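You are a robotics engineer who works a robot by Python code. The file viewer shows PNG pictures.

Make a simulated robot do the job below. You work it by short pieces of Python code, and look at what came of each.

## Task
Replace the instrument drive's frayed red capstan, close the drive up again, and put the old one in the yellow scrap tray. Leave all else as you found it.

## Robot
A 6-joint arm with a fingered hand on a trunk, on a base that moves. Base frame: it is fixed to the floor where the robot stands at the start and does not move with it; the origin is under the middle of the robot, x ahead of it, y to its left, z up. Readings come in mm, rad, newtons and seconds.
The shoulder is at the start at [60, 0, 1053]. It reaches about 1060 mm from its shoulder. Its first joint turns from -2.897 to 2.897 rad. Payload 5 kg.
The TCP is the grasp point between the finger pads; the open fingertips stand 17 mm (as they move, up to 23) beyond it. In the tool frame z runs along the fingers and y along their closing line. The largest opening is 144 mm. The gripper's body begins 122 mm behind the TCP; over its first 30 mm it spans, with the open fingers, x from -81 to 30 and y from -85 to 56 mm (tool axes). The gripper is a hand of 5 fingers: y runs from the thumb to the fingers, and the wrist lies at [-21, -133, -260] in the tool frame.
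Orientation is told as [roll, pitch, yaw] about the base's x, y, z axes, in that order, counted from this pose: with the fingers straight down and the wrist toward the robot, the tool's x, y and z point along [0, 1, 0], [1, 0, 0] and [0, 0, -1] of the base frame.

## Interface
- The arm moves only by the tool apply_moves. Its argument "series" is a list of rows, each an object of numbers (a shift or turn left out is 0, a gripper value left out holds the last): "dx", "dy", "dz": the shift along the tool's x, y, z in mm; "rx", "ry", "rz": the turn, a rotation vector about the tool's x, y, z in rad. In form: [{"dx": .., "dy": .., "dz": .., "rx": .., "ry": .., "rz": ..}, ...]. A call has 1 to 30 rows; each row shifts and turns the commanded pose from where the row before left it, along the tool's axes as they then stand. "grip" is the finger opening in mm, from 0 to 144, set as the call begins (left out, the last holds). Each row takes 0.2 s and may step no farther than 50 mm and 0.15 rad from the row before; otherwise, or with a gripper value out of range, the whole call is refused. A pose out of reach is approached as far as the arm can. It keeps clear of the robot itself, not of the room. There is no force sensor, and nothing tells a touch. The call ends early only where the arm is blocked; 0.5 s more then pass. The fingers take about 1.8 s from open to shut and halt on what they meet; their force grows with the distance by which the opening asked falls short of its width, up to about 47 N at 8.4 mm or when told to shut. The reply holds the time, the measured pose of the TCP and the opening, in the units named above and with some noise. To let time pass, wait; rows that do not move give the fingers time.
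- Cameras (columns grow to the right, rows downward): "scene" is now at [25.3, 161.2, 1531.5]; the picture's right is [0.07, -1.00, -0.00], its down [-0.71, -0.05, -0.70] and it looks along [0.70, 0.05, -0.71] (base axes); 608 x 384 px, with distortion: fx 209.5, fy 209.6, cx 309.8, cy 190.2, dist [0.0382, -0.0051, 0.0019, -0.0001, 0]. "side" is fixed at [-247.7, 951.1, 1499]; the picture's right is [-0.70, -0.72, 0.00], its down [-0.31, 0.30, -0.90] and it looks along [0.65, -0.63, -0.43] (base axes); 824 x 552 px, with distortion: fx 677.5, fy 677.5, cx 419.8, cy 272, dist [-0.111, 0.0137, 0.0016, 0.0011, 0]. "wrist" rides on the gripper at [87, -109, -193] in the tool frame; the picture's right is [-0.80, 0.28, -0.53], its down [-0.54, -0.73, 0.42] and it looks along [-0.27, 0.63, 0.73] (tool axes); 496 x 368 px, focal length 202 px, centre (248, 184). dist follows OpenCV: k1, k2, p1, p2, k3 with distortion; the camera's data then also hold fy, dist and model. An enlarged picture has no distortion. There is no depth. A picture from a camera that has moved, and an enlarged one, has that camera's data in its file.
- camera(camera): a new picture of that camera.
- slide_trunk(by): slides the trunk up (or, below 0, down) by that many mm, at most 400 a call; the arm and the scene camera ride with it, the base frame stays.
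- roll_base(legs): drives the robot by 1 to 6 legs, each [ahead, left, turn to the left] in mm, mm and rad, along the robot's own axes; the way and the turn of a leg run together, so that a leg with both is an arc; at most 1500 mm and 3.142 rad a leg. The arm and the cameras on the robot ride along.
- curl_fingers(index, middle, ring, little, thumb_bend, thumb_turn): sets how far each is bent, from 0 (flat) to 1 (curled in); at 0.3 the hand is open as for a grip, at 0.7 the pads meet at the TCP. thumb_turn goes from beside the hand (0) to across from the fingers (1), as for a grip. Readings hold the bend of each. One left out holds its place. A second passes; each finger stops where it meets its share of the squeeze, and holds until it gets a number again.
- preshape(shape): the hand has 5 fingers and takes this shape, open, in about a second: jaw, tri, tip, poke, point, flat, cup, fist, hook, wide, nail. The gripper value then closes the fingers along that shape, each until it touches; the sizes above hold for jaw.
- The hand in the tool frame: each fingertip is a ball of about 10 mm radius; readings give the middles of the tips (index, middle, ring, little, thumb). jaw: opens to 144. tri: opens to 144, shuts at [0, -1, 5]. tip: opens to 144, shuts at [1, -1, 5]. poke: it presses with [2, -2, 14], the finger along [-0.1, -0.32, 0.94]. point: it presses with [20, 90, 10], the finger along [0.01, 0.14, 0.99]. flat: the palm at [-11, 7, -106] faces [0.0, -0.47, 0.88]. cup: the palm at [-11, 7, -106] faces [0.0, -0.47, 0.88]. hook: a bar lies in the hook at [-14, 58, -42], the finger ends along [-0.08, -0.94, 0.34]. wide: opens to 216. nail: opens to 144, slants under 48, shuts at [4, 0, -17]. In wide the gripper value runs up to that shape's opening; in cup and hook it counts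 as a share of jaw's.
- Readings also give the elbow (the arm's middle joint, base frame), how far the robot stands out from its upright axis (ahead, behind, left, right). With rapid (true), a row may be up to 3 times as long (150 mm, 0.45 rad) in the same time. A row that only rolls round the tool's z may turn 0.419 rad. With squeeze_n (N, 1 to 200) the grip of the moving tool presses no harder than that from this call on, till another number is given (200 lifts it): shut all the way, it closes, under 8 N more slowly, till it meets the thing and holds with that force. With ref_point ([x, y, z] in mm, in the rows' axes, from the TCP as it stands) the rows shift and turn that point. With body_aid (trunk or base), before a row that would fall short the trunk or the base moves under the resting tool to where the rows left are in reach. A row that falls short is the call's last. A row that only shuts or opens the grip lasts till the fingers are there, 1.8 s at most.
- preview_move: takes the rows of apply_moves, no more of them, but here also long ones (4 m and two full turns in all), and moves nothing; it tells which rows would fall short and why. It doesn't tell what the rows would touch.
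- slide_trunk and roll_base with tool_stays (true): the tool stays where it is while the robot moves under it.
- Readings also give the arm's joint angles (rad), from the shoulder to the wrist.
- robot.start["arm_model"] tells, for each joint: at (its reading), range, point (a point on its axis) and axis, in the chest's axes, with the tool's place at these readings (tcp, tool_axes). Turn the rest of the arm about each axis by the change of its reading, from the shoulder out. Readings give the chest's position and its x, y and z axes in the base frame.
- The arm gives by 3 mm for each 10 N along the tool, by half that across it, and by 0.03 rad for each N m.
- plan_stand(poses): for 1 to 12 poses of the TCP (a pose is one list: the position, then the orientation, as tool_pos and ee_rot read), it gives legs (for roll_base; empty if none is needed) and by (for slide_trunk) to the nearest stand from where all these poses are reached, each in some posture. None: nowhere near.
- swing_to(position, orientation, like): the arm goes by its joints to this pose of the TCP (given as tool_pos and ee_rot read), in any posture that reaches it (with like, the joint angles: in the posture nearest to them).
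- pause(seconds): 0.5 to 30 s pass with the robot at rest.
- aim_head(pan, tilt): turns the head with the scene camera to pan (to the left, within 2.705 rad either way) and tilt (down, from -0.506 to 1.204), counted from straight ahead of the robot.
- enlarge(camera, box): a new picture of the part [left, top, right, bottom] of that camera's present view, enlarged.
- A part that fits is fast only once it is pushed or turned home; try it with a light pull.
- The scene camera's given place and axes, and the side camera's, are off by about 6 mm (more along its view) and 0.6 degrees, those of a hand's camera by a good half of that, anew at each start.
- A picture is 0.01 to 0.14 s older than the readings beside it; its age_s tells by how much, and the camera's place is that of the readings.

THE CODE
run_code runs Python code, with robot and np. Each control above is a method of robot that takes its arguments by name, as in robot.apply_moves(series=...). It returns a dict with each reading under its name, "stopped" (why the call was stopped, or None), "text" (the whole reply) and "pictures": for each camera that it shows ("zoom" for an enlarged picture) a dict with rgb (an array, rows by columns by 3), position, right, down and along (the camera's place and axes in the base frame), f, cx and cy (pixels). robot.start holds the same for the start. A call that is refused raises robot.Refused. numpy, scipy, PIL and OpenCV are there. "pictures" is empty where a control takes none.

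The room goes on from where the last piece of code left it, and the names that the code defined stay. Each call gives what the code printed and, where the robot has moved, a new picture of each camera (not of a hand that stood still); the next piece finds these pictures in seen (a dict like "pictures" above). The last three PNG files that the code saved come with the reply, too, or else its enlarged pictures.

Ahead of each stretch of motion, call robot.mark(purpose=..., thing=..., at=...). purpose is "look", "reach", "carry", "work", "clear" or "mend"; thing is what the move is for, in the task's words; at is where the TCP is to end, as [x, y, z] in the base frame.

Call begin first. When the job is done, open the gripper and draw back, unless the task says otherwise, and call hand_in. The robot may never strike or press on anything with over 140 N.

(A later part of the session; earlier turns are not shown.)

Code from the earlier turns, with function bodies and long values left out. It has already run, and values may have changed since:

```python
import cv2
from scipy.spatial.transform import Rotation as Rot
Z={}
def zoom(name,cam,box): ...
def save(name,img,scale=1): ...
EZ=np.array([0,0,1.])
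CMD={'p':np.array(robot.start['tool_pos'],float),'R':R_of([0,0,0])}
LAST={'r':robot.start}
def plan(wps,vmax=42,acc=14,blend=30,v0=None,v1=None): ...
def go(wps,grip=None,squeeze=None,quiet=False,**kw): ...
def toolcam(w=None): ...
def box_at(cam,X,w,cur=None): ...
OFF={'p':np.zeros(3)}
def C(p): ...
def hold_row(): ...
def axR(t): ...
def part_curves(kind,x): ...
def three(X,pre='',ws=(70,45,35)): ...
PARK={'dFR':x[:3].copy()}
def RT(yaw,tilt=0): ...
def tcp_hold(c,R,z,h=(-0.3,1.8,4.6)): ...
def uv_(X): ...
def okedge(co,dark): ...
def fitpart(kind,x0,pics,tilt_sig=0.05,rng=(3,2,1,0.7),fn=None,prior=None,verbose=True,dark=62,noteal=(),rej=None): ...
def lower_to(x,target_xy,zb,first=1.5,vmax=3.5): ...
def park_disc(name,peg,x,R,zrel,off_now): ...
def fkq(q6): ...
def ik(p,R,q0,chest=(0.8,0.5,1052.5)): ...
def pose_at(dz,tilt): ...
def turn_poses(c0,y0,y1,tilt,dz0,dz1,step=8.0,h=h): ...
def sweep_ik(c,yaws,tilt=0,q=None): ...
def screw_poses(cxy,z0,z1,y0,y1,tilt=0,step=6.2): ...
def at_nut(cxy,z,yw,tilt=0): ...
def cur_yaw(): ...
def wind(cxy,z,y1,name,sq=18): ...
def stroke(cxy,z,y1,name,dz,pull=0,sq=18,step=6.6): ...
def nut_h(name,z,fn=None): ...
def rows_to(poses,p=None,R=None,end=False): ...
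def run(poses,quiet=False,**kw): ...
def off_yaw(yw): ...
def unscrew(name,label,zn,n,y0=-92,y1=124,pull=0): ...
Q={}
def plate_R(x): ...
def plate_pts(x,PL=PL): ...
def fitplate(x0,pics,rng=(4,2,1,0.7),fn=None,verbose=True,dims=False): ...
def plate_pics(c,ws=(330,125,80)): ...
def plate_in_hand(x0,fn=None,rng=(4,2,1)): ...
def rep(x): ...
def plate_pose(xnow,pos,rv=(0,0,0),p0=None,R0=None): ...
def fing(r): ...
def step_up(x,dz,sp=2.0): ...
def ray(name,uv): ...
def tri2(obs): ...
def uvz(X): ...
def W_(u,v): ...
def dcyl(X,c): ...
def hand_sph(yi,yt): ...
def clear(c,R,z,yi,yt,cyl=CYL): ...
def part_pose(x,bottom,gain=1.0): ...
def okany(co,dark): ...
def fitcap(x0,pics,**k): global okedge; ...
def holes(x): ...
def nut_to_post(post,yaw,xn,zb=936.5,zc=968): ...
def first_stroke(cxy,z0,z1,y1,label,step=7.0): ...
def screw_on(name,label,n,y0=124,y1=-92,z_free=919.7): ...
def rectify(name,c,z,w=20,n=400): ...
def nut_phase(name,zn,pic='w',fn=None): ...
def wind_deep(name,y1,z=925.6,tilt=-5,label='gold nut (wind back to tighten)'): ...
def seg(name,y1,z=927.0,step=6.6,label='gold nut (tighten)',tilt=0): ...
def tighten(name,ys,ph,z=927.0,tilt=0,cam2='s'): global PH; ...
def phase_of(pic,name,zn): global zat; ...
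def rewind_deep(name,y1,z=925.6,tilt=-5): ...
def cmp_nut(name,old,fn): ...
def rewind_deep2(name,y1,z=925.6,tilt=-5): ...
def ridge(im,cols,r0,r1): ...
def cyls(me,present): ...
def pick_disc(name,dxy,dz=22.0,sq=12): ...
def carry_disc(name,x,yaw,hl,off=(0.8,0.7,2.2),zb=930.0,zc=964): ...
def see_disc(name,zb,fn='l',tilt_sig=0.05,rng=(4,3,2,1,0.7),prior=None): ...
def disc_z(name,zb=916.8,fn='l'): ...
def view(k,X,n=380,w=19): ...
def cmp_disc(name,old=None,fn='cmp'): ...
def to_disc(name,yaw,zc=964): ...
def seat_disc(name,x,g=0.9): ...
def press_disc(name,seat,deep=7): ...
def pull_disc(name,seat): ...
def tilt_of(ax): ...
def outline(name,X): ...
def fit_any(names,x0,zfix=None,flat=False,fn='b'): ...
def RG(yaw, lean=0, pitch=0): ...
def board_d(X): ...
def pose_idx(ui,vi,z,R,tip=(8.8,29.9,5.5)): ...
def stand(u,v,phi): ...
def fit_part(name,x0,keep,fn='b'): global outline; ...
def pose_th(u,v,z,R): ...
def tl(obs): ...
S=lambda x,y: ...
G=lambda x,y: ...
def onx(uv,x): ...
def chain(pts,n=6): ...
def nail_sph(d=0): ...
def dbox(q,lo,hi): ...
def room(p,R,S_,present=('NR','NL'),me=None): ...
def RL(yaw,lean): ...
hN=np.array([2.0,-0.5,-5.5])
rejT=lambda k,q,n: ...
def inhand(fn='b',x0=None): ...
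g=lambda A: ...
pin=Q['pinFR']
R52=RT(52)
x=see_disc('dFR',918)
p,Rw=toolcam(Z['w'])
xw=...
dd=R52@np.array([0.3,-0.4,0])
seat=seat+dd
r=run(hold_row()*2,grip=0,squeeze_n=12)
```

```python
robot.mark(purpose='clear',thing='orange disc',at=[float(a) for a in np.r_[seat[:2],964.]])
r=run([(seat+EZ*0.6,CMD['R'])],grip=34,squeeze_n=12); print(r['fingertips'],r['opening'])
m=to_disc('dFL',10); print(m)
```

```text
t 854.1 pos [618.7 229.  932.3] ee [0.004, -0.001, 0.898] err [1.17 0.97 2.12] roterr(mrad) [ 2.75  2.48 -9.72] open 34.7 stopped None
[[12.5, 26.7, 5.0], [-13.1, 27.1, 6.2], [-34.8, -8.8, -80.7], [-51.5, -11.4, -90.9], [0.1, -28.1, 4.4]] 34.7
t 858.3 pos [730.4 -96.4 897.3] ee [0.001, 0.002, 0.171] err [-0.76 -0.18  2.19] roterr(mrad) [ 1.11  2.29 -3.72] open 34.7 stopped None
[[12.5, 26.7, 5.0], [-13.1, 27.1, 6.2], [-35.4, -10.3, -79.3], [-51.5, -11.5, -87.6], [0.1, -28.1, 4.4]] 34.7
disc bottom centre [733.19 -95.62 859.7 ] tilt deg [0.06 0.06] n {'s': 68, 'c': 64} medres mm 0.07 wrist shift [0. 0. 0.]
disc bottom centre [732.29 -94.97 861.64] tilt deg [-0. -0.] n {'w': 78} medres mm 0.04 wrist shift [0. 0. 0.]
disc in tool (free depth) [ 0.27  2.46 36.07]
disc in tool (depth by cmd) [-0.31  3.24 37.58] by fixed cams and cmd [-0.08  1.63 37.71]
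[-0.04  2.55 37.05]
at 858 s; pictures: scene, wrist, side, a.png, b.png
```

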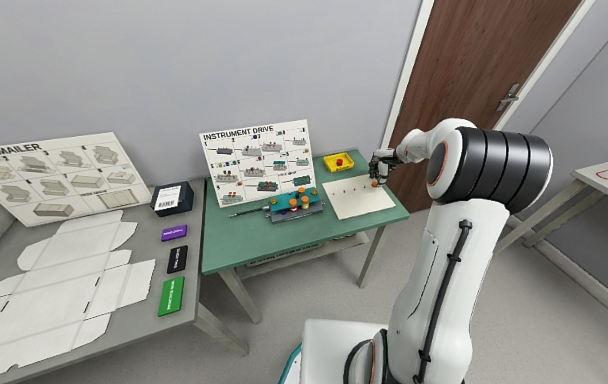

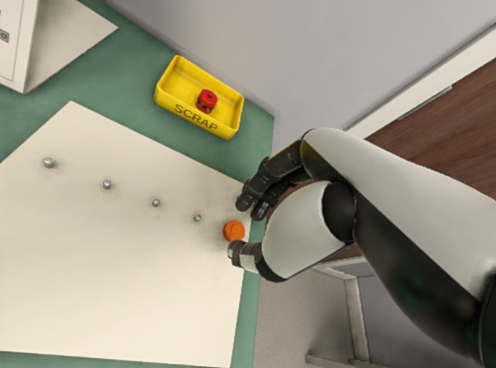

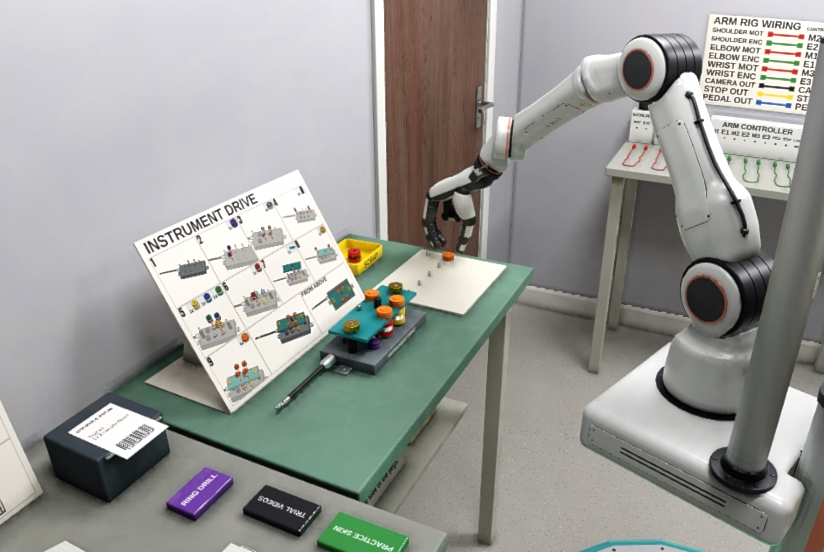

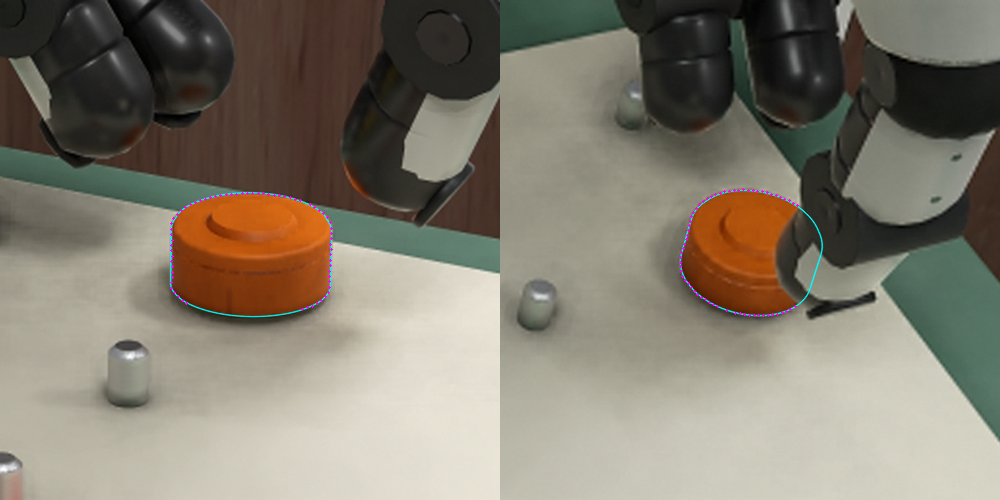

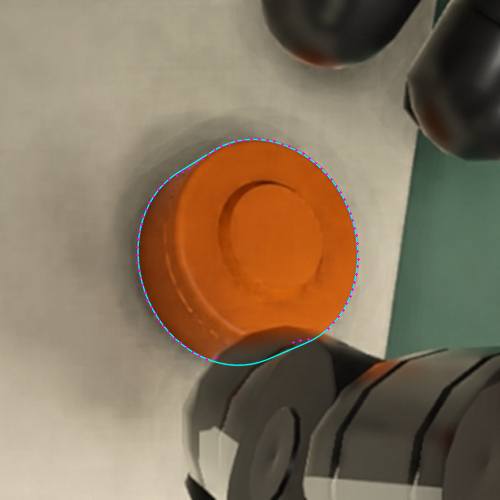

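```python
R=CMD['R']; c=PARK['dFL'][:2]; d=R@np.array([0.25,0.7,0]); d[2]=0
r=go([(CMD['p']+d-EZ*6,R),(CMD['p']+d-EZ*23.4,R)],vmax=9,acc=4,v0=4,v1=1.5,blend=3); print(r['fingertips'])
r=run(hold_row()*2,grip=0,squeeze_n=12); print(r['fingertips'],r['opening'])
robot.mark(purpose='carry',thing='orange disc',at=[float(a) for a in tcp_hold(Q['pinFL'],RT(-10),927.6)])
r=go([(CMD['p']+EZ*7,R)],vmax=2,acc=0.7,v0=1,v1=1.5); print(r['fingertips'],r['opening'])
def chk(zb,fn):
    pics=three(np.r_[c,zb+6])
    x=fitpart('disc',np.r_[c,zb],['s','c'],fn=fn,tilt_sig=0.15,noteal=['s'],rng=(4,3,2,1,0.7))
    xw=fitpart('disc',x,['w'],tilt_sig=0.15,fn=None,verbose=False); p,Rw=toolcam(Z['w'])
    print('in tool by wrist',Rw.T@(xw[:3]-p),'by fixed+cmd',R.T@(x[:3]-CMD['p']-OFF['p']),'axis in tool',R.T@axR(x[3:5])[:,2]); return x
xd=chk(865.5,'a')
```

```text
t 859.4 pos [729.7 -95.8 874.6] ee [0.001, 0.002, 0.171] err [-2.1   0.02  2.89] roterr(mrad) [ 1.11  2.29 -3.72] open 35.1 stopped None
[[12.5, 26.7, 5.0], [-13.1, 27.1, 6.2], [-35.4, -10.3, -79.3], [-51.5, -11.5, -87.6], [0.1, -28.1, 4.4]]
t 861.3 pos [730.1 -96.  874.6] ee [0.001, 0.0, 0.171] err [-1.7  -0.18  2.89] roterr(mrad) [ 1.46  0.32 -3.72] open 19.2 stopped None
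[[13.0, 19.0, 6.9], [-12.6, 18.7, 5.5], [-35.1, -8.8, -88.0], [-50.5, -9.7, -97.3], [0.0, -20.0, 4.1]] 19.2
t 862.6 pos [731.6 -94.9 881.8] ee [0.001, 0.0, 0.171] err [-0.2   0.91  3.09] roterr(mrad) [ 1.46  0.32 -3.72] open 19.1 stopped None
[[13.0, 19.0, 6.9], [-12.6, 18.7, 5.5], [-35.8, -6.3, -93.4], [-53.2, -7.6, -99.9], [0.0, -20.0, 4.1]] 19.1
disc bottom centre [732.26 -95.29 865.49] tilt deg [-0.85 -0.64] n {'s': 35, 'c': 12} medres mm 0.03 wrist shift [0. 0. 0.]
in tool by wrist [ 0.8   1.9  14.89] by fixed+cmd [ 0.12  0.08 15.52] axis in tool [ 0.02 -0.01 -1.  ]
at 863 s; pictures: scene, wrist, side, a.png
```

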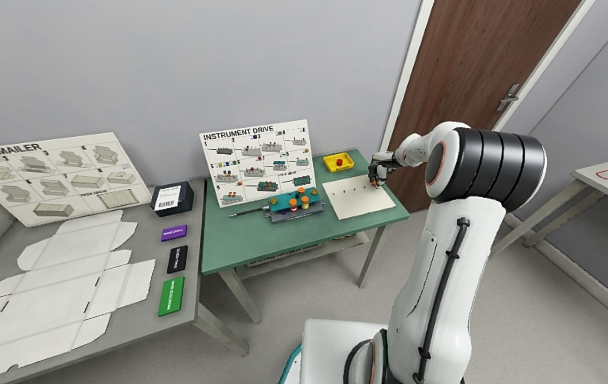

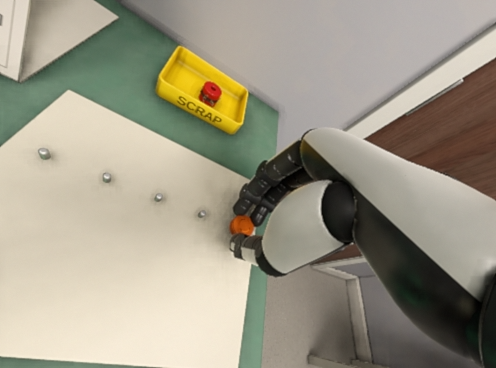

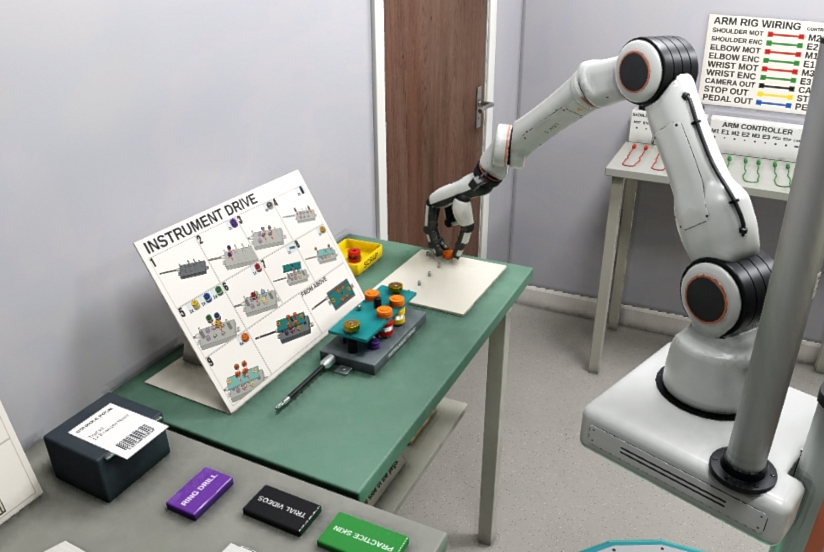

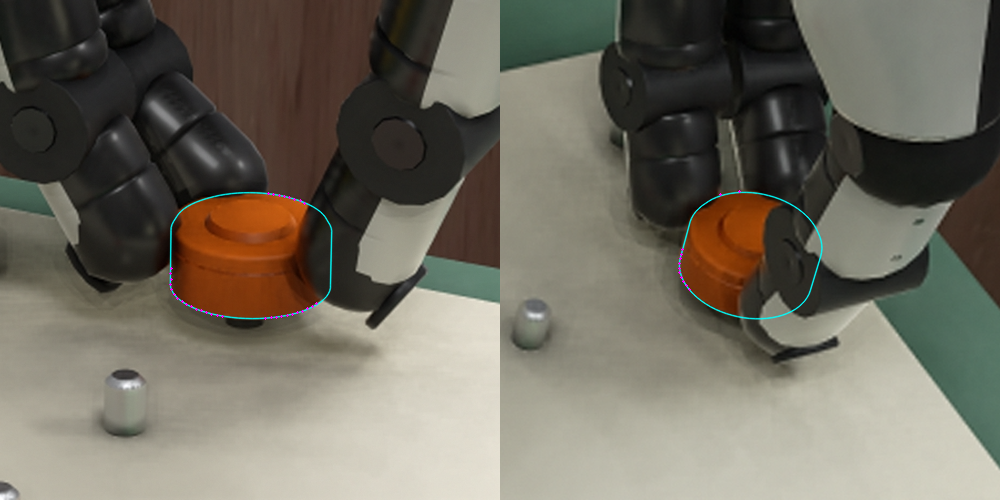

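```python
bx=box_at('wrist',np.r_[c,872],70); A1=zoom('w','wrist',bx)['rgb'].copy()
r=robot.pause(seconds=1.5); print(r['fingertips'],r['opening'])
A2=zoom('w','wrist',bx)['rgb'].copy()
print('shift px',cv2.phaseCorrelate(g(A1),g(A2)))
xd=chk(865.5,None)
save('a',np.hstack([a[40:330,100:400] for a in(A1,A2)]),1.6)
for yw in(-20,-10,0): print(yw,clear(Q['pinFL'],RT(yw),927.6,26.5,27.5,cyls('FL',['NR','NL','FR'])))
```

```text
[[11.7, 18.4, 5.6], [-11.9, 18.0, 5.9], [-35.8, -6.4, -93.4], [-53.2, -7.6, -99.9], [0.7, -21.6, 3.8]] 17.1
shift px ((-0.509950245258068, -0.765032215544494), 0.39484261661105685)
disc bottom centre [732.5  -95.61 864.97] tilt deg [-0.86 -3.51] n {'s': 36, 'c': 14} medres mm 0.04 wrist shift [0. 0. 0.]
in tool by wrist [ 0.56  1.61 15.22] by fixed+cmd [-0.24  0.26 16.04] axis in tool [ 0.02 -0.06 -1.  ]
-20 {'knob': 19.8, 'nutR': 51.5, 'nutL': 22.8, 'NR': 43.1, 'NL': 10.2, 'FR': 1.1}
-10 {'knob': 20.8, 'nutR': 57.8, 'nutL': 27.9, 'NR': 43.6, 'NL': 4.9, 'FR': 5.5}
0 {'knob': 16.3, 'nutR': 62.5, 'nutL': 33.9, 'NR': 38.5, 'NL': 0.4, 'FR': 10.0}
at 864 s; pictures: scene, wrist, side, a.png
```

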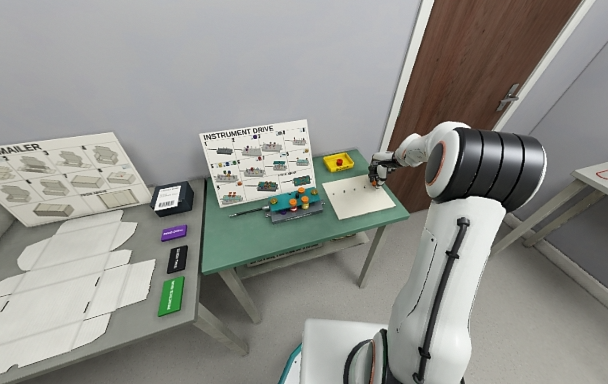

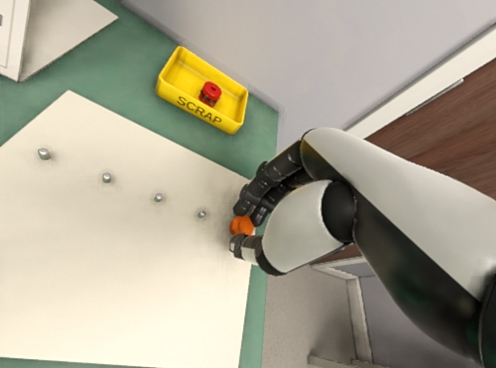

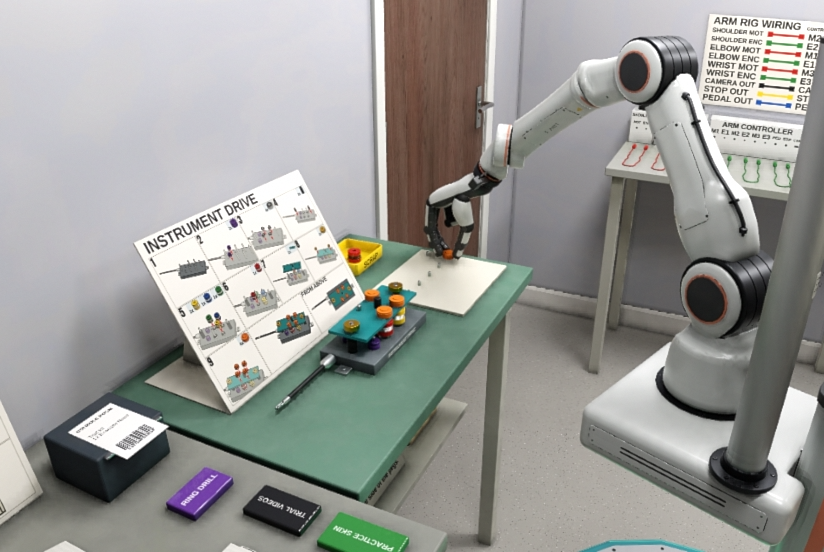

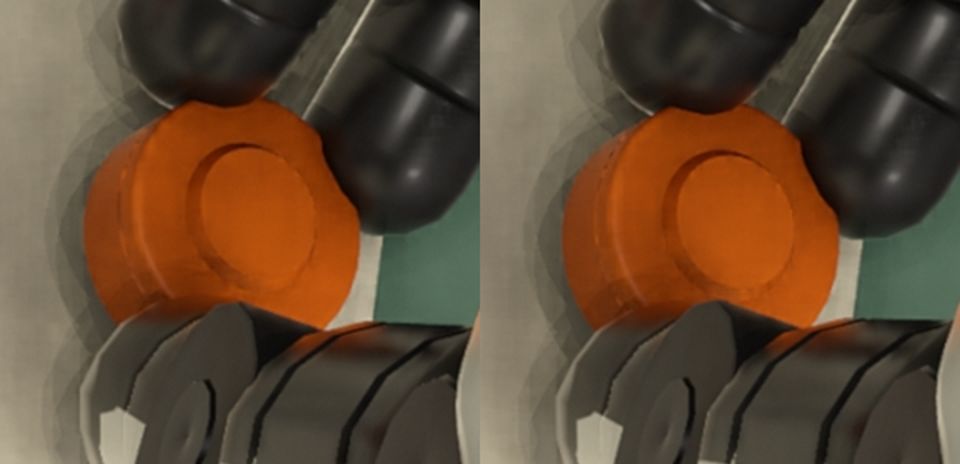

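```python
_room=room
def room2(p,R,S_):
    d=_room(p,R,S_); d.pop('pinFL',None); X=p+S_[:,:3]@R.T; q=np.array([uvz(x) for x in X])
    for k,(uv,rr,z0,z1) in {'dFR':((24,26),14,914,930.5),'nutL':((-94.4,0),14,914,928.7),'p4':((318,19),4,850,868.6),'p6':((368.6,70.2),4,850,868.6)}.items():
        e=np.c_[np.linalg.norm(q[:,:2]-uv,axis=1)-rr,np.maximum(z0-q[:,2],q[:,2]-z1)]; v=np.linalg.norm(np.maximum(e,0),axis=1)+np.minimum(e.max(1),0)-S_[:,3]
        if v.min()<15: d[k]=round(float(v.min()),1)
    return d
for yw in(-25,-20,-15,-10,-5):
    Rq=RT(yw); print(yw,'pin',room2(np.r_[Q['pinFL'][:2],918]-Rq@hN,Rq,nail_sph(3)),'peg',room2(np.r_[c,859]-Rq@hN,Rq,nail_sph(0)))
robot.mark(purpose='mend',thing='orange disc (creeping in the grip; set back on its peg)',at=[float(a) for a in CMD['p']+OFF['p']-EZ*5])
r=go([(CMD['p']-EZ*4.8,R)],vmax=2,acc=1,v0=1.5,v1=1.2); print(r['fingertips'],r['opening'])
r=run(hold_row(),grip=34,squeeze_n=12); print(r['fingertips'],r['opening'])
```

```text
-25 pin {'plate': 4.5, 'dNL': 11.4, 'dFR': 9.3, 'nutL': 8.5} peg {'mat': 1.5}
-20 pin {'plate': 4.5, 'dNL': 7.9, 'dFR': 10.2, 'nutL': 12.6} peg {'mat': 1.5}
-15 pin {'plate': 4.5, 'dNL': 4.5, 'dFR': 11.5} peg {'mat': 1.5}
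-10 pin {'plate': 4.5, 'dNL': 1.2, 'dFR': 13.3} peg {'mat': 1.5, 'p6': 13.3}
-5 pin {'plate': 4.5, 'dNL': -2.2} peg {'mat': 1.5, 'p6': 9.5}
t 865.2 pos [731.3 -94.9 877.8] ee [0.001, 0.002, 0.171] err [-0.5   0.92  3.89] roterr(mrad) [ 1.11  2.29 -3.72] open 17.1 stopped None
[[11.7, 18.4, 5.6], [-11.9, 18.0, 5.9], [-35.8, -6.4, -93.4], [-53.2, -7.6, -99.9], [0.7, -21.6, 3.8]] 17.1
t 866.7 pos [731.1 -95.  877.9] ee [0.001, 0.002, 0.171] err [-0.7   0.82  3.99] roterr(mrad) [ 1.11  2.29 -3.72] open 32.9 stopped None
[[12.7, 27.2, 6.1], [-12.4, 27.1, 5.9], [-34.3, -11.1, -82.1], [-52.3, -11.4, -89.1], [-0.5, -29.0, 3.9]] 32.9
at 867 s; pictures: scene, wrist, side
```

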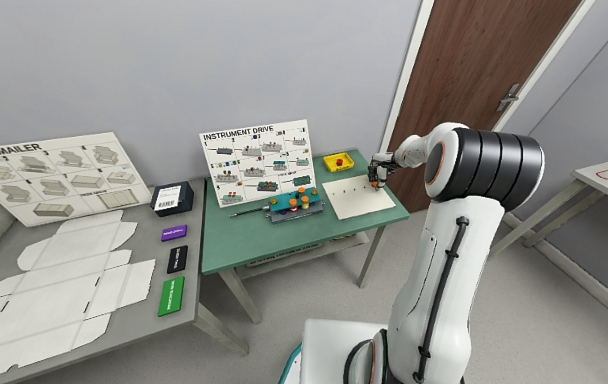

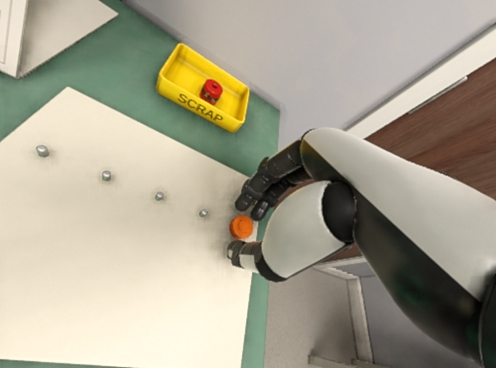

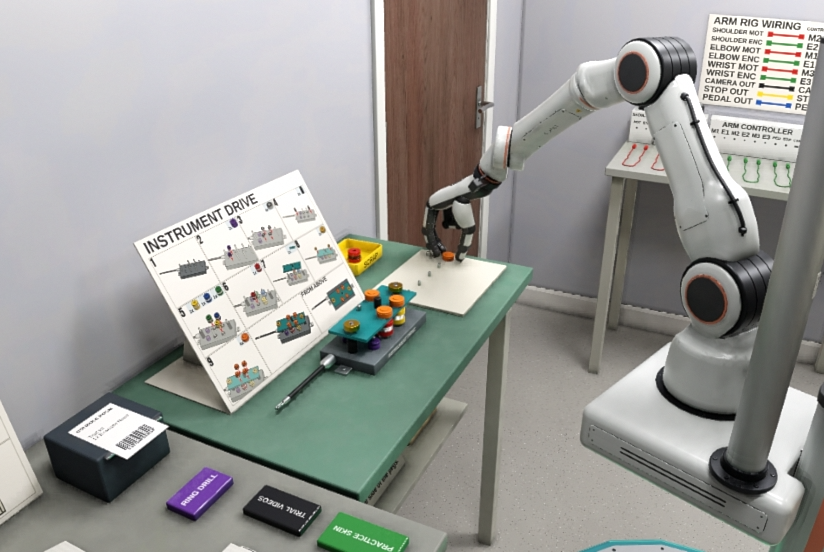

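```python
R15=RT(-15); OFF['p']=np.array([-0.1,0.6,2.4]); hP=np.array([2.6,-0.6,-6.8])
tg=np.r_[733.1,-95.6,859.7]-R15@hP
robot.mark(purpose='mend',thing='orange disc (grip anew with the nails)',at=[float(a) for a in tg])
r=go([(CMD['p']+EZ*18,R),(C(np.r_[tg[:2],900]),R15)],vmax=30,acc=8,v0=4,v1=8,blend=6)
r=robot.preshape(shape='nail'); LAST['r']=r
r=go([(C(tg+EZ*22),R15)],vmax=2.6,acc=1,v0=1.5,v1=2,grip=39,squeeze=30); print(r['fingertips'],r['opening'])
R=R15; three(np.r_[c,866],ws=(80,45,35))
xs=fitpart('disc',np.r_[c,859.8],['s','c'],tilt_sig=0.02,noteal=['s'],fn='a',prior=np.array([2,2,1.]))
xw=fitpart('disc',np.r_[c,859.8],['w'],tilt_sig=1e-3,fn='b'); p,Rw=toolcam(Z['w']); m1=Rw.T@(xw[:3]-p)
xw=fitpart('disc',np.r_[c,p[2]-(CMD['p'][2]+2.3-859.7)],['w'],tilt_sig=1e-3,prior=np.array([20,20,0.05]),verbose=False); m2=Rw.T@(xw[:3]-p); m3=R.T@(xs[:3]-CMD['p']-OFF['p']); print(m1,m2,m3)
```

```text
t 868.8 pos [732.8 -97.4 900.2] ee [0.003, 0.0, -0.271] err [-0.3   1.43  2.59] roterr(mrad) [ 3.37 -0.65 -8.72] open 32.9 stopped None
t 872.5 pos [731.2 -97.4 874.7] ee [0.001, 0.0, -0.269] err [-1.9   1.45  2.19] roterr(mrad) [ 1.44 -0.12 -6.72] open 40.4 stopped None
[[2.2, 29.6, -16.5], [-11.7, -5.5, -67.3], [-35.1, -10.6, -77.5], [-51.5, -11.8, -87.5], [2.7, -31.2, -18.2]] 40.4
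disc bottom centre [733.18 -95.46 859.66] tilt deg [-0.75 -4.47] n {'s': 66, 'c': 35} medres mm 0.12 wrist shift [0. 0. 0.]
disc bottom centre [732.38 -93.39 861.51] tilt deg [-0.   -0.01] n {'w': 71} medres mm 0.05 wrist shift [0. 0. 0.]
[ 4.45 -1.63 12.3 ] [ 3.34 -0.09 15.08] [ 2.74 -0.55 15.25]
at 873 s; pictures: scene, wrist, side, a.png, b.png
```

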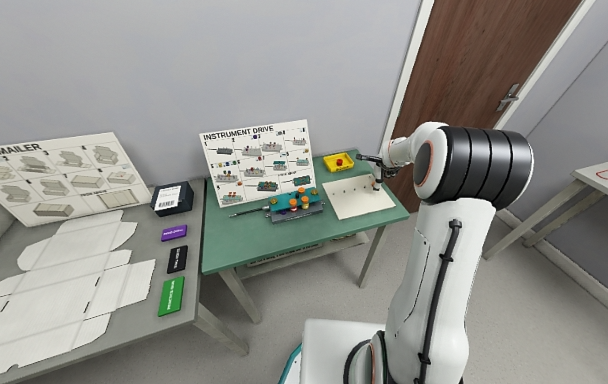

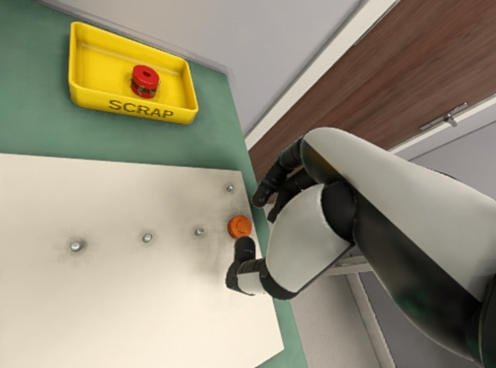

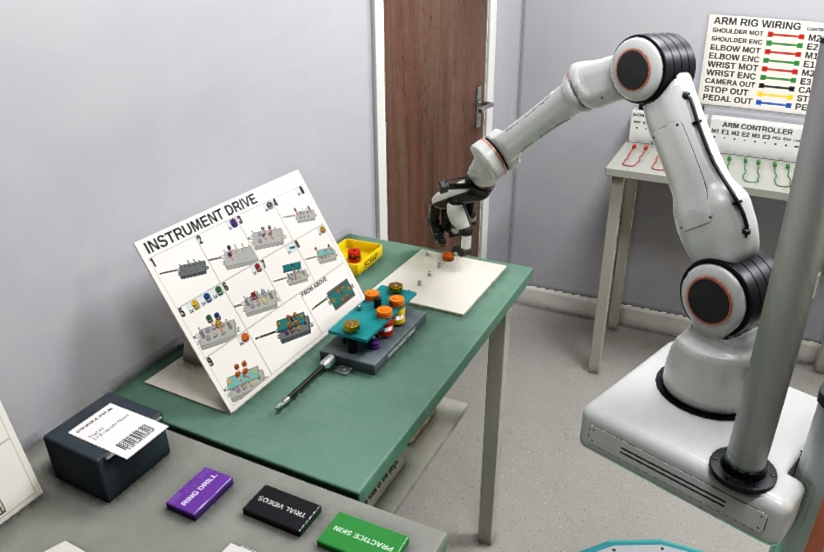

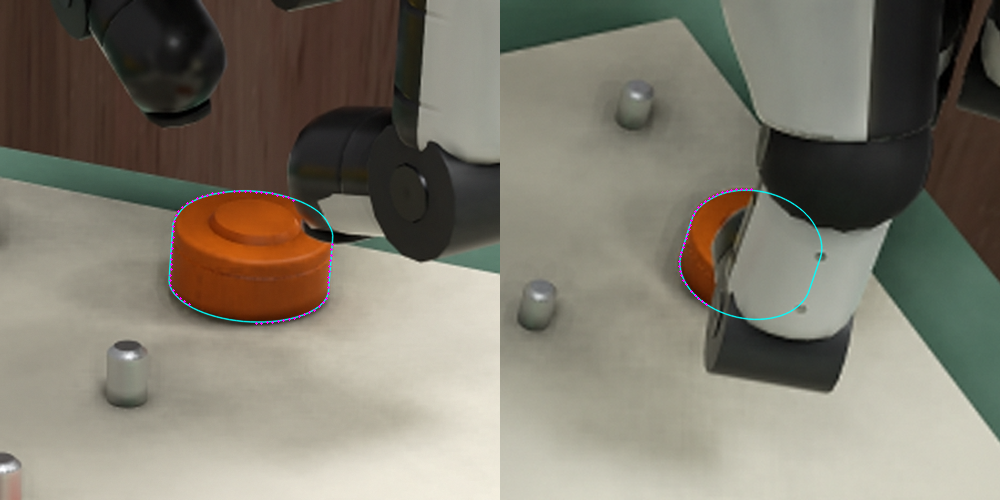

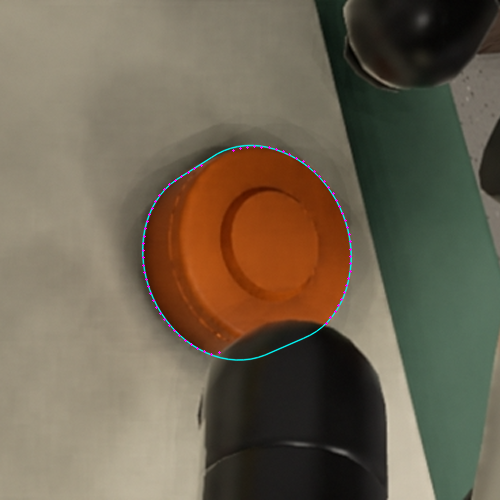

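```python
Rk=axR(xs[3:5]*0.85)@R15; d=R15@np.array([0.4,0.3,0])
tg=xs[:3]-Rk@np.array([2.8,-0.6,-7.2])+d
r=go([(C(tg+EZ*12),Rk),(C(tg),Rk)],vmax=6,acc=2,v0=3,v1=1.2,blend=3); print(r['fingertips'],r['opening'])
r=run(hold_row()*2,grip=0,squeeze_n=6); print(r['fingertips'],r['opening'])
robot.mark(purpose='carry',thing='orange disc',at=[float(a) for a in np.r_[Q['pinFL'][:2],912.]])
r=go([(CMD['p']+EZ*6,Rk)],vmax=2,acc=0.7,v0=1,v1=1.5,squeeze=9); print(r['fingertips'],r['opening'])
R=Rk; xd=chk(865.5,'l')
bx=box_at('wrist',np.r_[c,872],70); A1=zoom('w','wrist',bx)['rgb'].copy()
r=robot.pause(seconds=1.5); print(r['fingertips'],r['opening'])
A2=zoom('w','wrist',bx)['rgb'].copy()
xd=chk(865.5,None)
save('a',np.hstack([a[40:330,100:400] for a in(A1,A2)]),1.6)
```

```text
t 874.4 pos [733.4 -97.3 852.7] ee [0.007, -0.065, -0.268] err [-0.63  1.38  2.6 ] roterr(mrad) [ 0.99  2.08 -5.49] open 40.4 stopped None
[[2.2, 29.6, -16.5], [-11.7, -5.5, -67.3], [-35.1, -10.6, -77.5], [-51.5, -11.8, -87.5], [2.7, -31.2, -18.2]] 40.4
t 875.9 pos [734.7 -97.3 852. ] ee [0.007, -0.065, -0.268] err [0.67 1.38 1.9 ] roterr(mrad) [ 0.99  2.08 -5.49] open 23.6 stopped None
[[3.9, 20.0, -15.7], [-11.9, -6.0, -73.2], [-34.5, -10.5, -82.9], [-50.5, -10.3, -93.7], [3.1, -25.2, -17.5]] 23.6
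t 877.0 pos [732.4 -98.6 858.2] ee [0.007, -0.067, -0.268] err [-1.61  0.12  2.08] roterr(mrad) [ 0.46  0.15 -5.49] open 21.8 stopped None
[[3.9, 20.0, -15.7], [-12.4, -2.6, -84.3], [-36.1, -7.0, -93.6], [-52.0, -6.9, -100.1], [2.9, -24.1, -17.9]] 21.8
disc bottom centre [731.4  -95.05 864.85] tilt deg [-0.4  -4.45] n {'s': 34, 'c': 24} medres mm 0.05 wrist shift [0. 0. 0.]
in tool by wrist [ 3.75 -1.49 -7.99] by fixed+cmd [ 2.36 -2.8  -6.51] axis in tool [-0.01 -0.01 -1.  ]
[[3.9, 20.0, -15.7], [-12.4, -2.6, -84.3], [-36.1, -7.0, -93.6], [-53.1, -7.7, -99.2], [2.9, -24.1, -17.9]] 21.8
disc bottom centre [731.38 -95.09 864.87] tilt deg [-0.27 -4.36] n {'s': 34, 'c': 24} medres mm 0.05 wrist shift [0. 0. 0.]
in tool by wrist [ 3.77 -1.53 -8.01] by fixed+cmd [ 2.31 -2.8  -6.54] axis in tool [-0.01 -0.01 -1.  ]
at 879 s; pictures: scene, wrist, side, l.png, a.png
```

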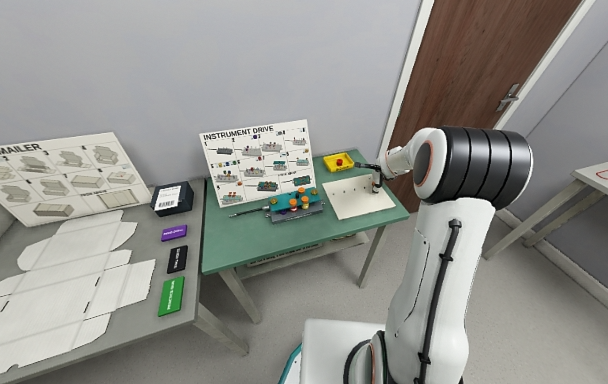

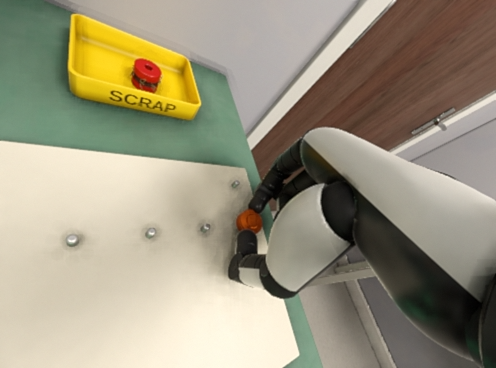

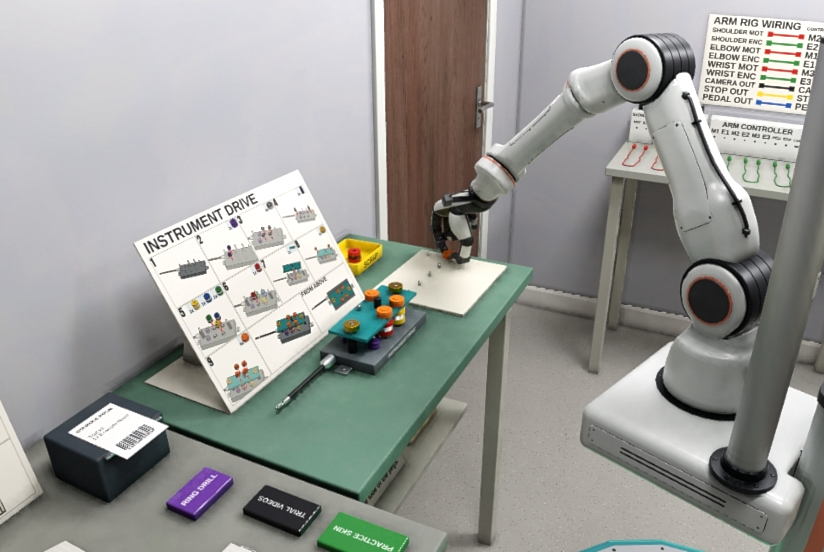

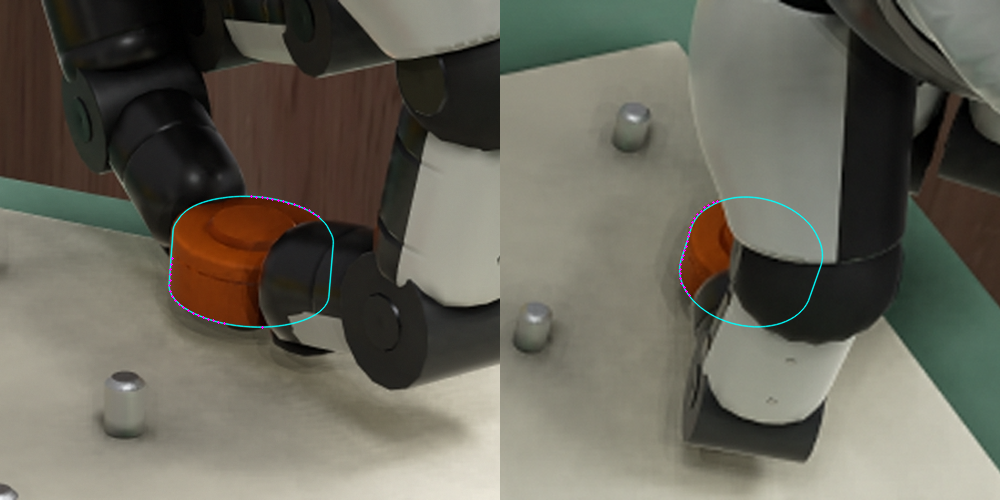

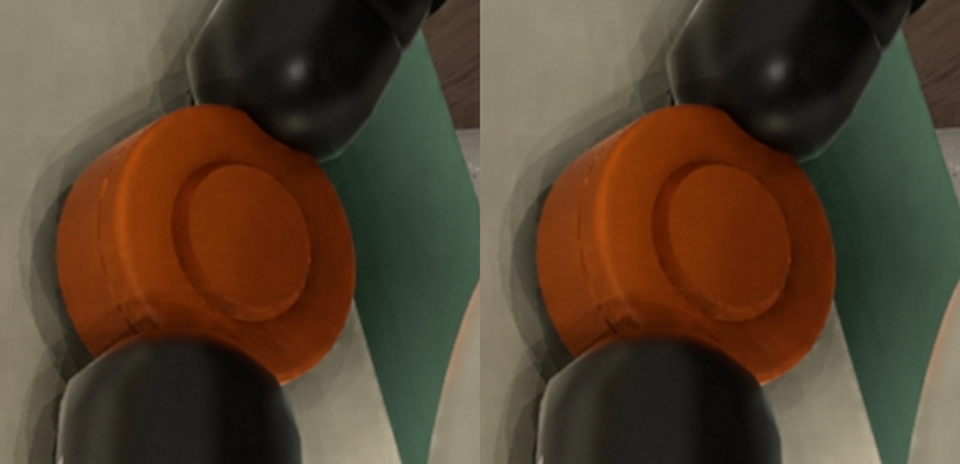

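```python
pin=Q['pinFL']; a=Rk.T@axR(xd[3:5])[:,2]; R0=RT(-20); RPl=Rot.from_rotvec(np.cross(R0@a,EZ)*0.7).as_matrix()@R0
hD=np.array([3.2,-1.6,-6.8]); OFF['p']=np.array([0.8,0.7,2.3]); end=C(np.r_[pin[:2],930.]-RPl@hD); p=CMD['p']
r=go([(p+EZ*7,Rk)],vmax=4,acc=1,v0=2,v1=4,quiet=True)
wps=[(np.r_[p[:2],946],Rk),(np.r_[W_(60,14),948],RPl),(np.r_[end[:2],948],RPl),(end,RPl)]
ps=plan(wps,blend=[(60,70),30,(28,14)],vmax=36,acc=6,v0=7,v1=2.5)
mn=min([min(room2(q+OFF['p'],R_,np.vstack([nail_sph(8),[3,-1,-12,15]])).values(),default=99) for q,R_ in ps]); print('least room',mn); assert mn>4
r=run(ps); print(r['fingertips'],r['opening'])
pics=three(np.r_[pin[:2],936],ws=(80,45,35))
x=fitpart('disc',np.r_[pin[:2],930],pics,fn='l',tilt_sig=0.1,rng=(4,3,2,1,0.7)); print('off pin',x[:2]-pin[:2])
```

```text
least room 5.9
t 884.1 pos [604.  272.  922.5] ee [-0.007, 0.012, -0.357] err [0.97 1.13 1.57] roterr(mrad) [ 0.99  6.25 -7.5 ] open 21.0 stopped None
[[3.9, 20.0, -15.7], [-12.4, -2.6, -84.3], [-36.0, -5.7, -92.9], [-53.1, -7.7, -99.2], [2.9, -24.1, -17.9]] 21.0
disc bottom centre [603.36 274.43 930.24] tilt deg [ 0.36 -0.07] n {'w': 11, 's': 29, 'c': 24} medres mm 0.03 wrist shift [-0.68 -0.22 -0.21]
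off pin [-0.16 -0.74]
at 884 s; pictures: scene, wrist, side, l.png
```

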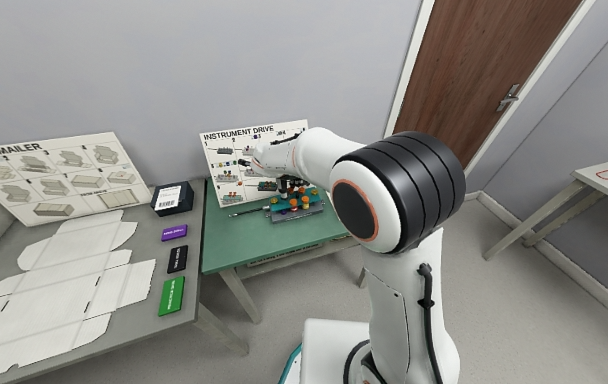

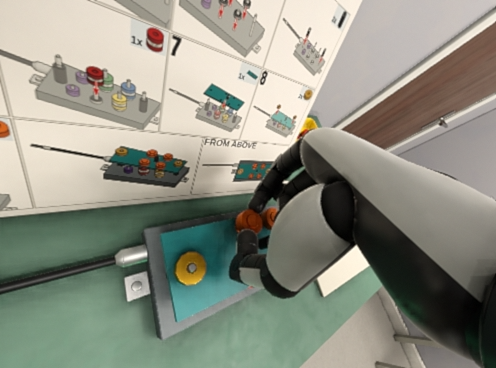

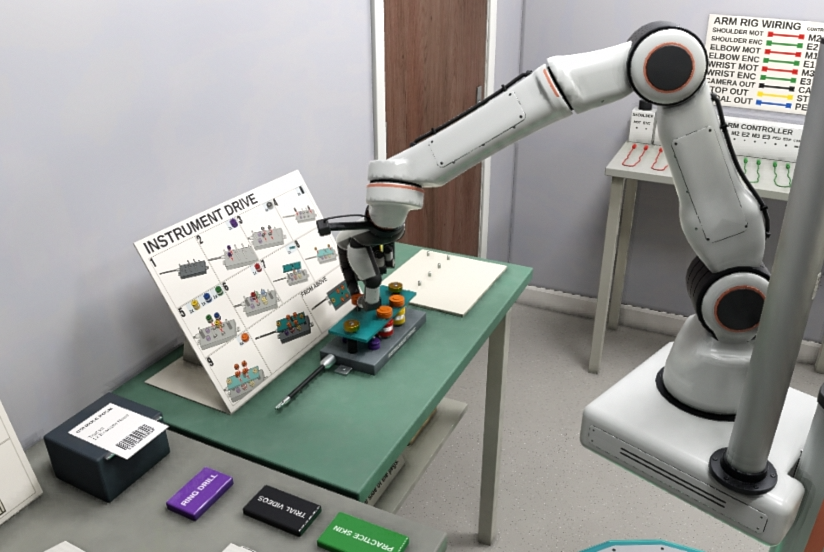

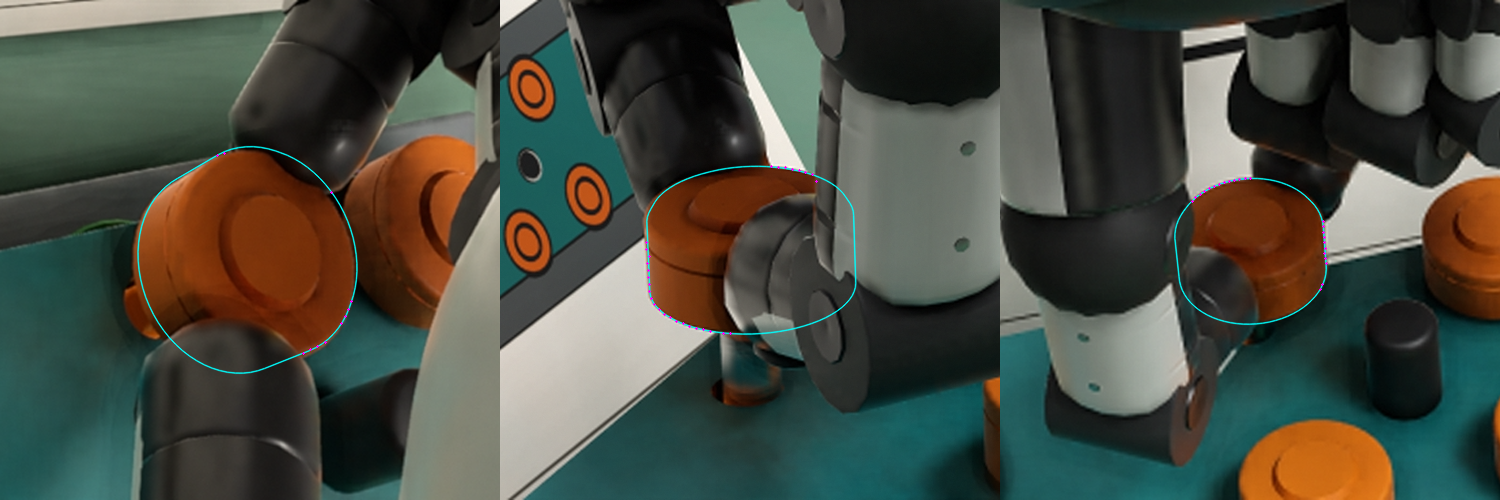

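```python
d=np.r_[(pin[:2]-x[:2])*0.9,0]; R=CMD['R']
sN=CMD['p']+d+EZ*(918.3-x[2])
r=go([(CMD['p']+d-EZ*2,R),(sN,R)],vmax=2.6,acc=1,v0=2,v1=1.2,blend=1); print(r['fingertips'],r['opening'])
pics=three(np.r_[pin[:2],924],ws=(80,45,35))
x=fitpart('disc',np.r_[pin[:2],918.3],pics,fn='l',tilt_sig=0.05,rng=(3,2,1,0.7)); print('off pin',x[:2]-pin[:2])
```

```text
t 885.6 pos [604.2 273.1 911.1] ee [-0.007, 0.012, -0.357] err [1.02 1.62 2.07] roterr(mrad) [ 0.99  6.25 -7.5 ] open 21.0 stopped None
[[3.9, 20.2, -15.4], [-12.4, -2.6, -84.3], [-35.6, -6.4, -93.2], [-53.1, -7.7, -99.2], [2.5, -24.5, -18.2]] 21.0
disc bottom centre [603.53 274.96 919.04] tilt deg [-1.84  5.52] n {'w': 16, 's': 23, 'c': 14} medres mm 0.06 wrist shift [0.49 0.11 0.48]
off pin [ 0.01 -0.21]
at 886 s; pictures: scene, wrist, side, l.png
```

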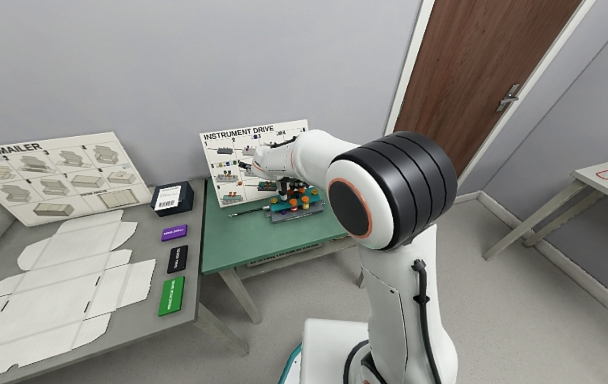

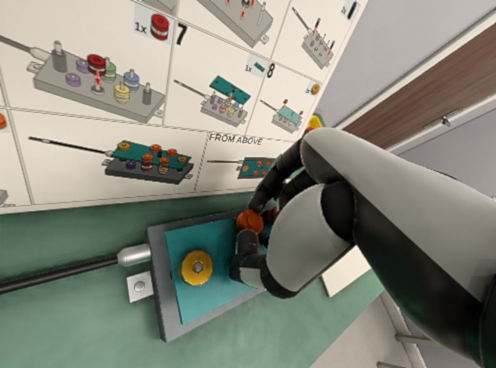

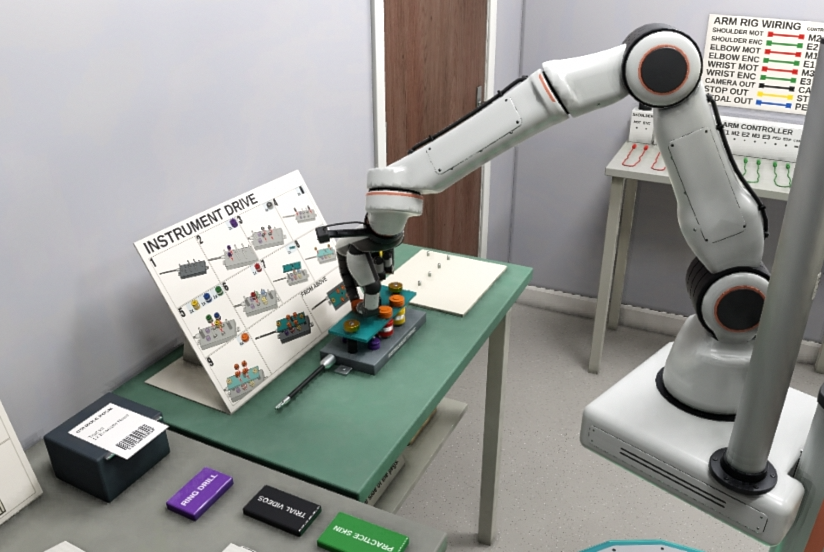

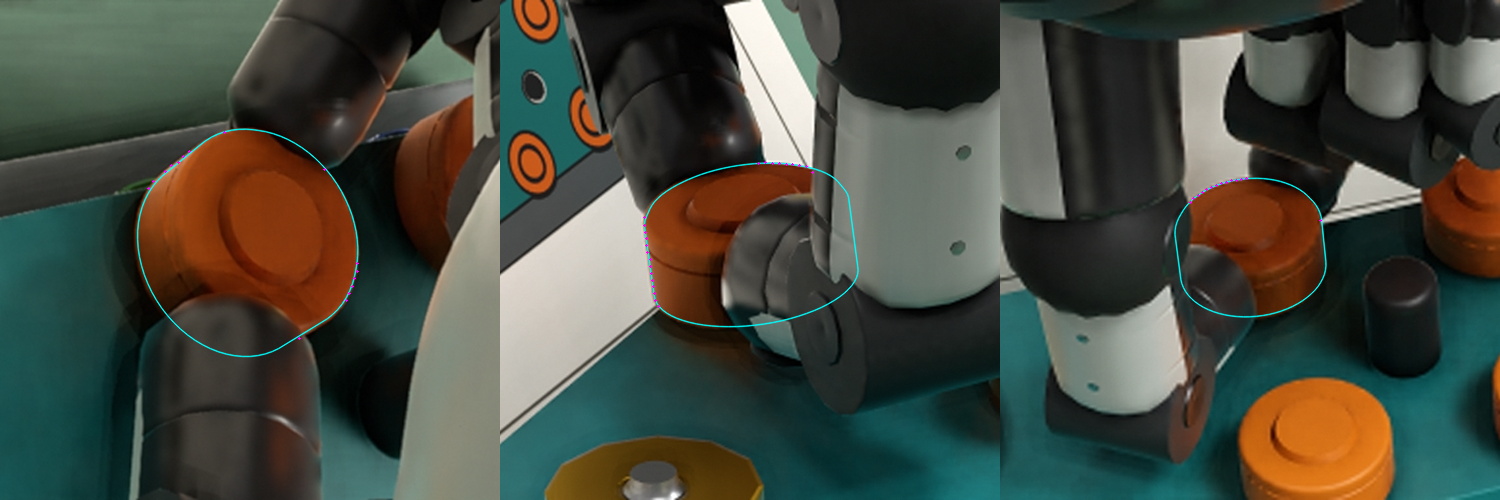

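```python
robot.mark(purpose='clear',thing='orange disc',at=[float(a) for a in np.r_[pin[:2],960.]])
r=run([(CMD['p']+EZ*0.4,R)],grip=32,squeeze_n=12); print(r['fingertips'],r['opening'])
R10=RT(-10); tg=tcp_hold(pin,R10,927.6)
r=go([(CMD['p']+EZ*22,R),(C(np.r_[tg[:2],960]),R10)],vmax=14,acc=4,v0=3,v1=4,blend=10)
r=robot.preshape(shape='tri'); LAST['r']=r; print(r['fingertips'],r['opening'])
x=see_disc('dFL',918)
cmp_disc('dFL',fn='a')
```

```text
t 887.1 pos [604.8 272.8 911.3] ee [-0.007, 0.012, -0.357] err [1.62 1.32 1.87] roterr(mrad) [ 0.99  6.25 -7.5 ] open 33.1 stopped None
[[2.7, 27.3, -16.0], [-12.2, -4.6, -68.3], [-36.7, -8.1, -82.1], [-51.9, -12.5, -89.3], [3.4, -26.8, -17.5]] 33.1
t 889.3 pos [603.6 276.6 959.9] ee [0.001, 0.007, -0.184] err [2.61 1.56 2.17] roterr(mrad) [ 2.41  6.36 -9.53] open 33.1 stopped None
[[12.0, 81.3, 5.4], [-13.4, 75.7, 6.3], [-34.8, -9.8, -78.8], [-51.6, -11.6, -88.2], [-0.7, -81.2, 2.6]] 135.5
disc bottom centre [603.78 275.17 917.92] tilt deg [0.2  0.25] n {'w': 34, 's': 55, 'c': 55} medres mm 0.06 wrist shift [1.08 0.24 0.28]
   off pin [ 0.26 -0.01]
    dFL vs sd_o : higher by 1.26 mm, sideways -0.31, corr 0.82, n 34716
at 890 s; pictures: scene, wrist, side, l.png, a.png
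```

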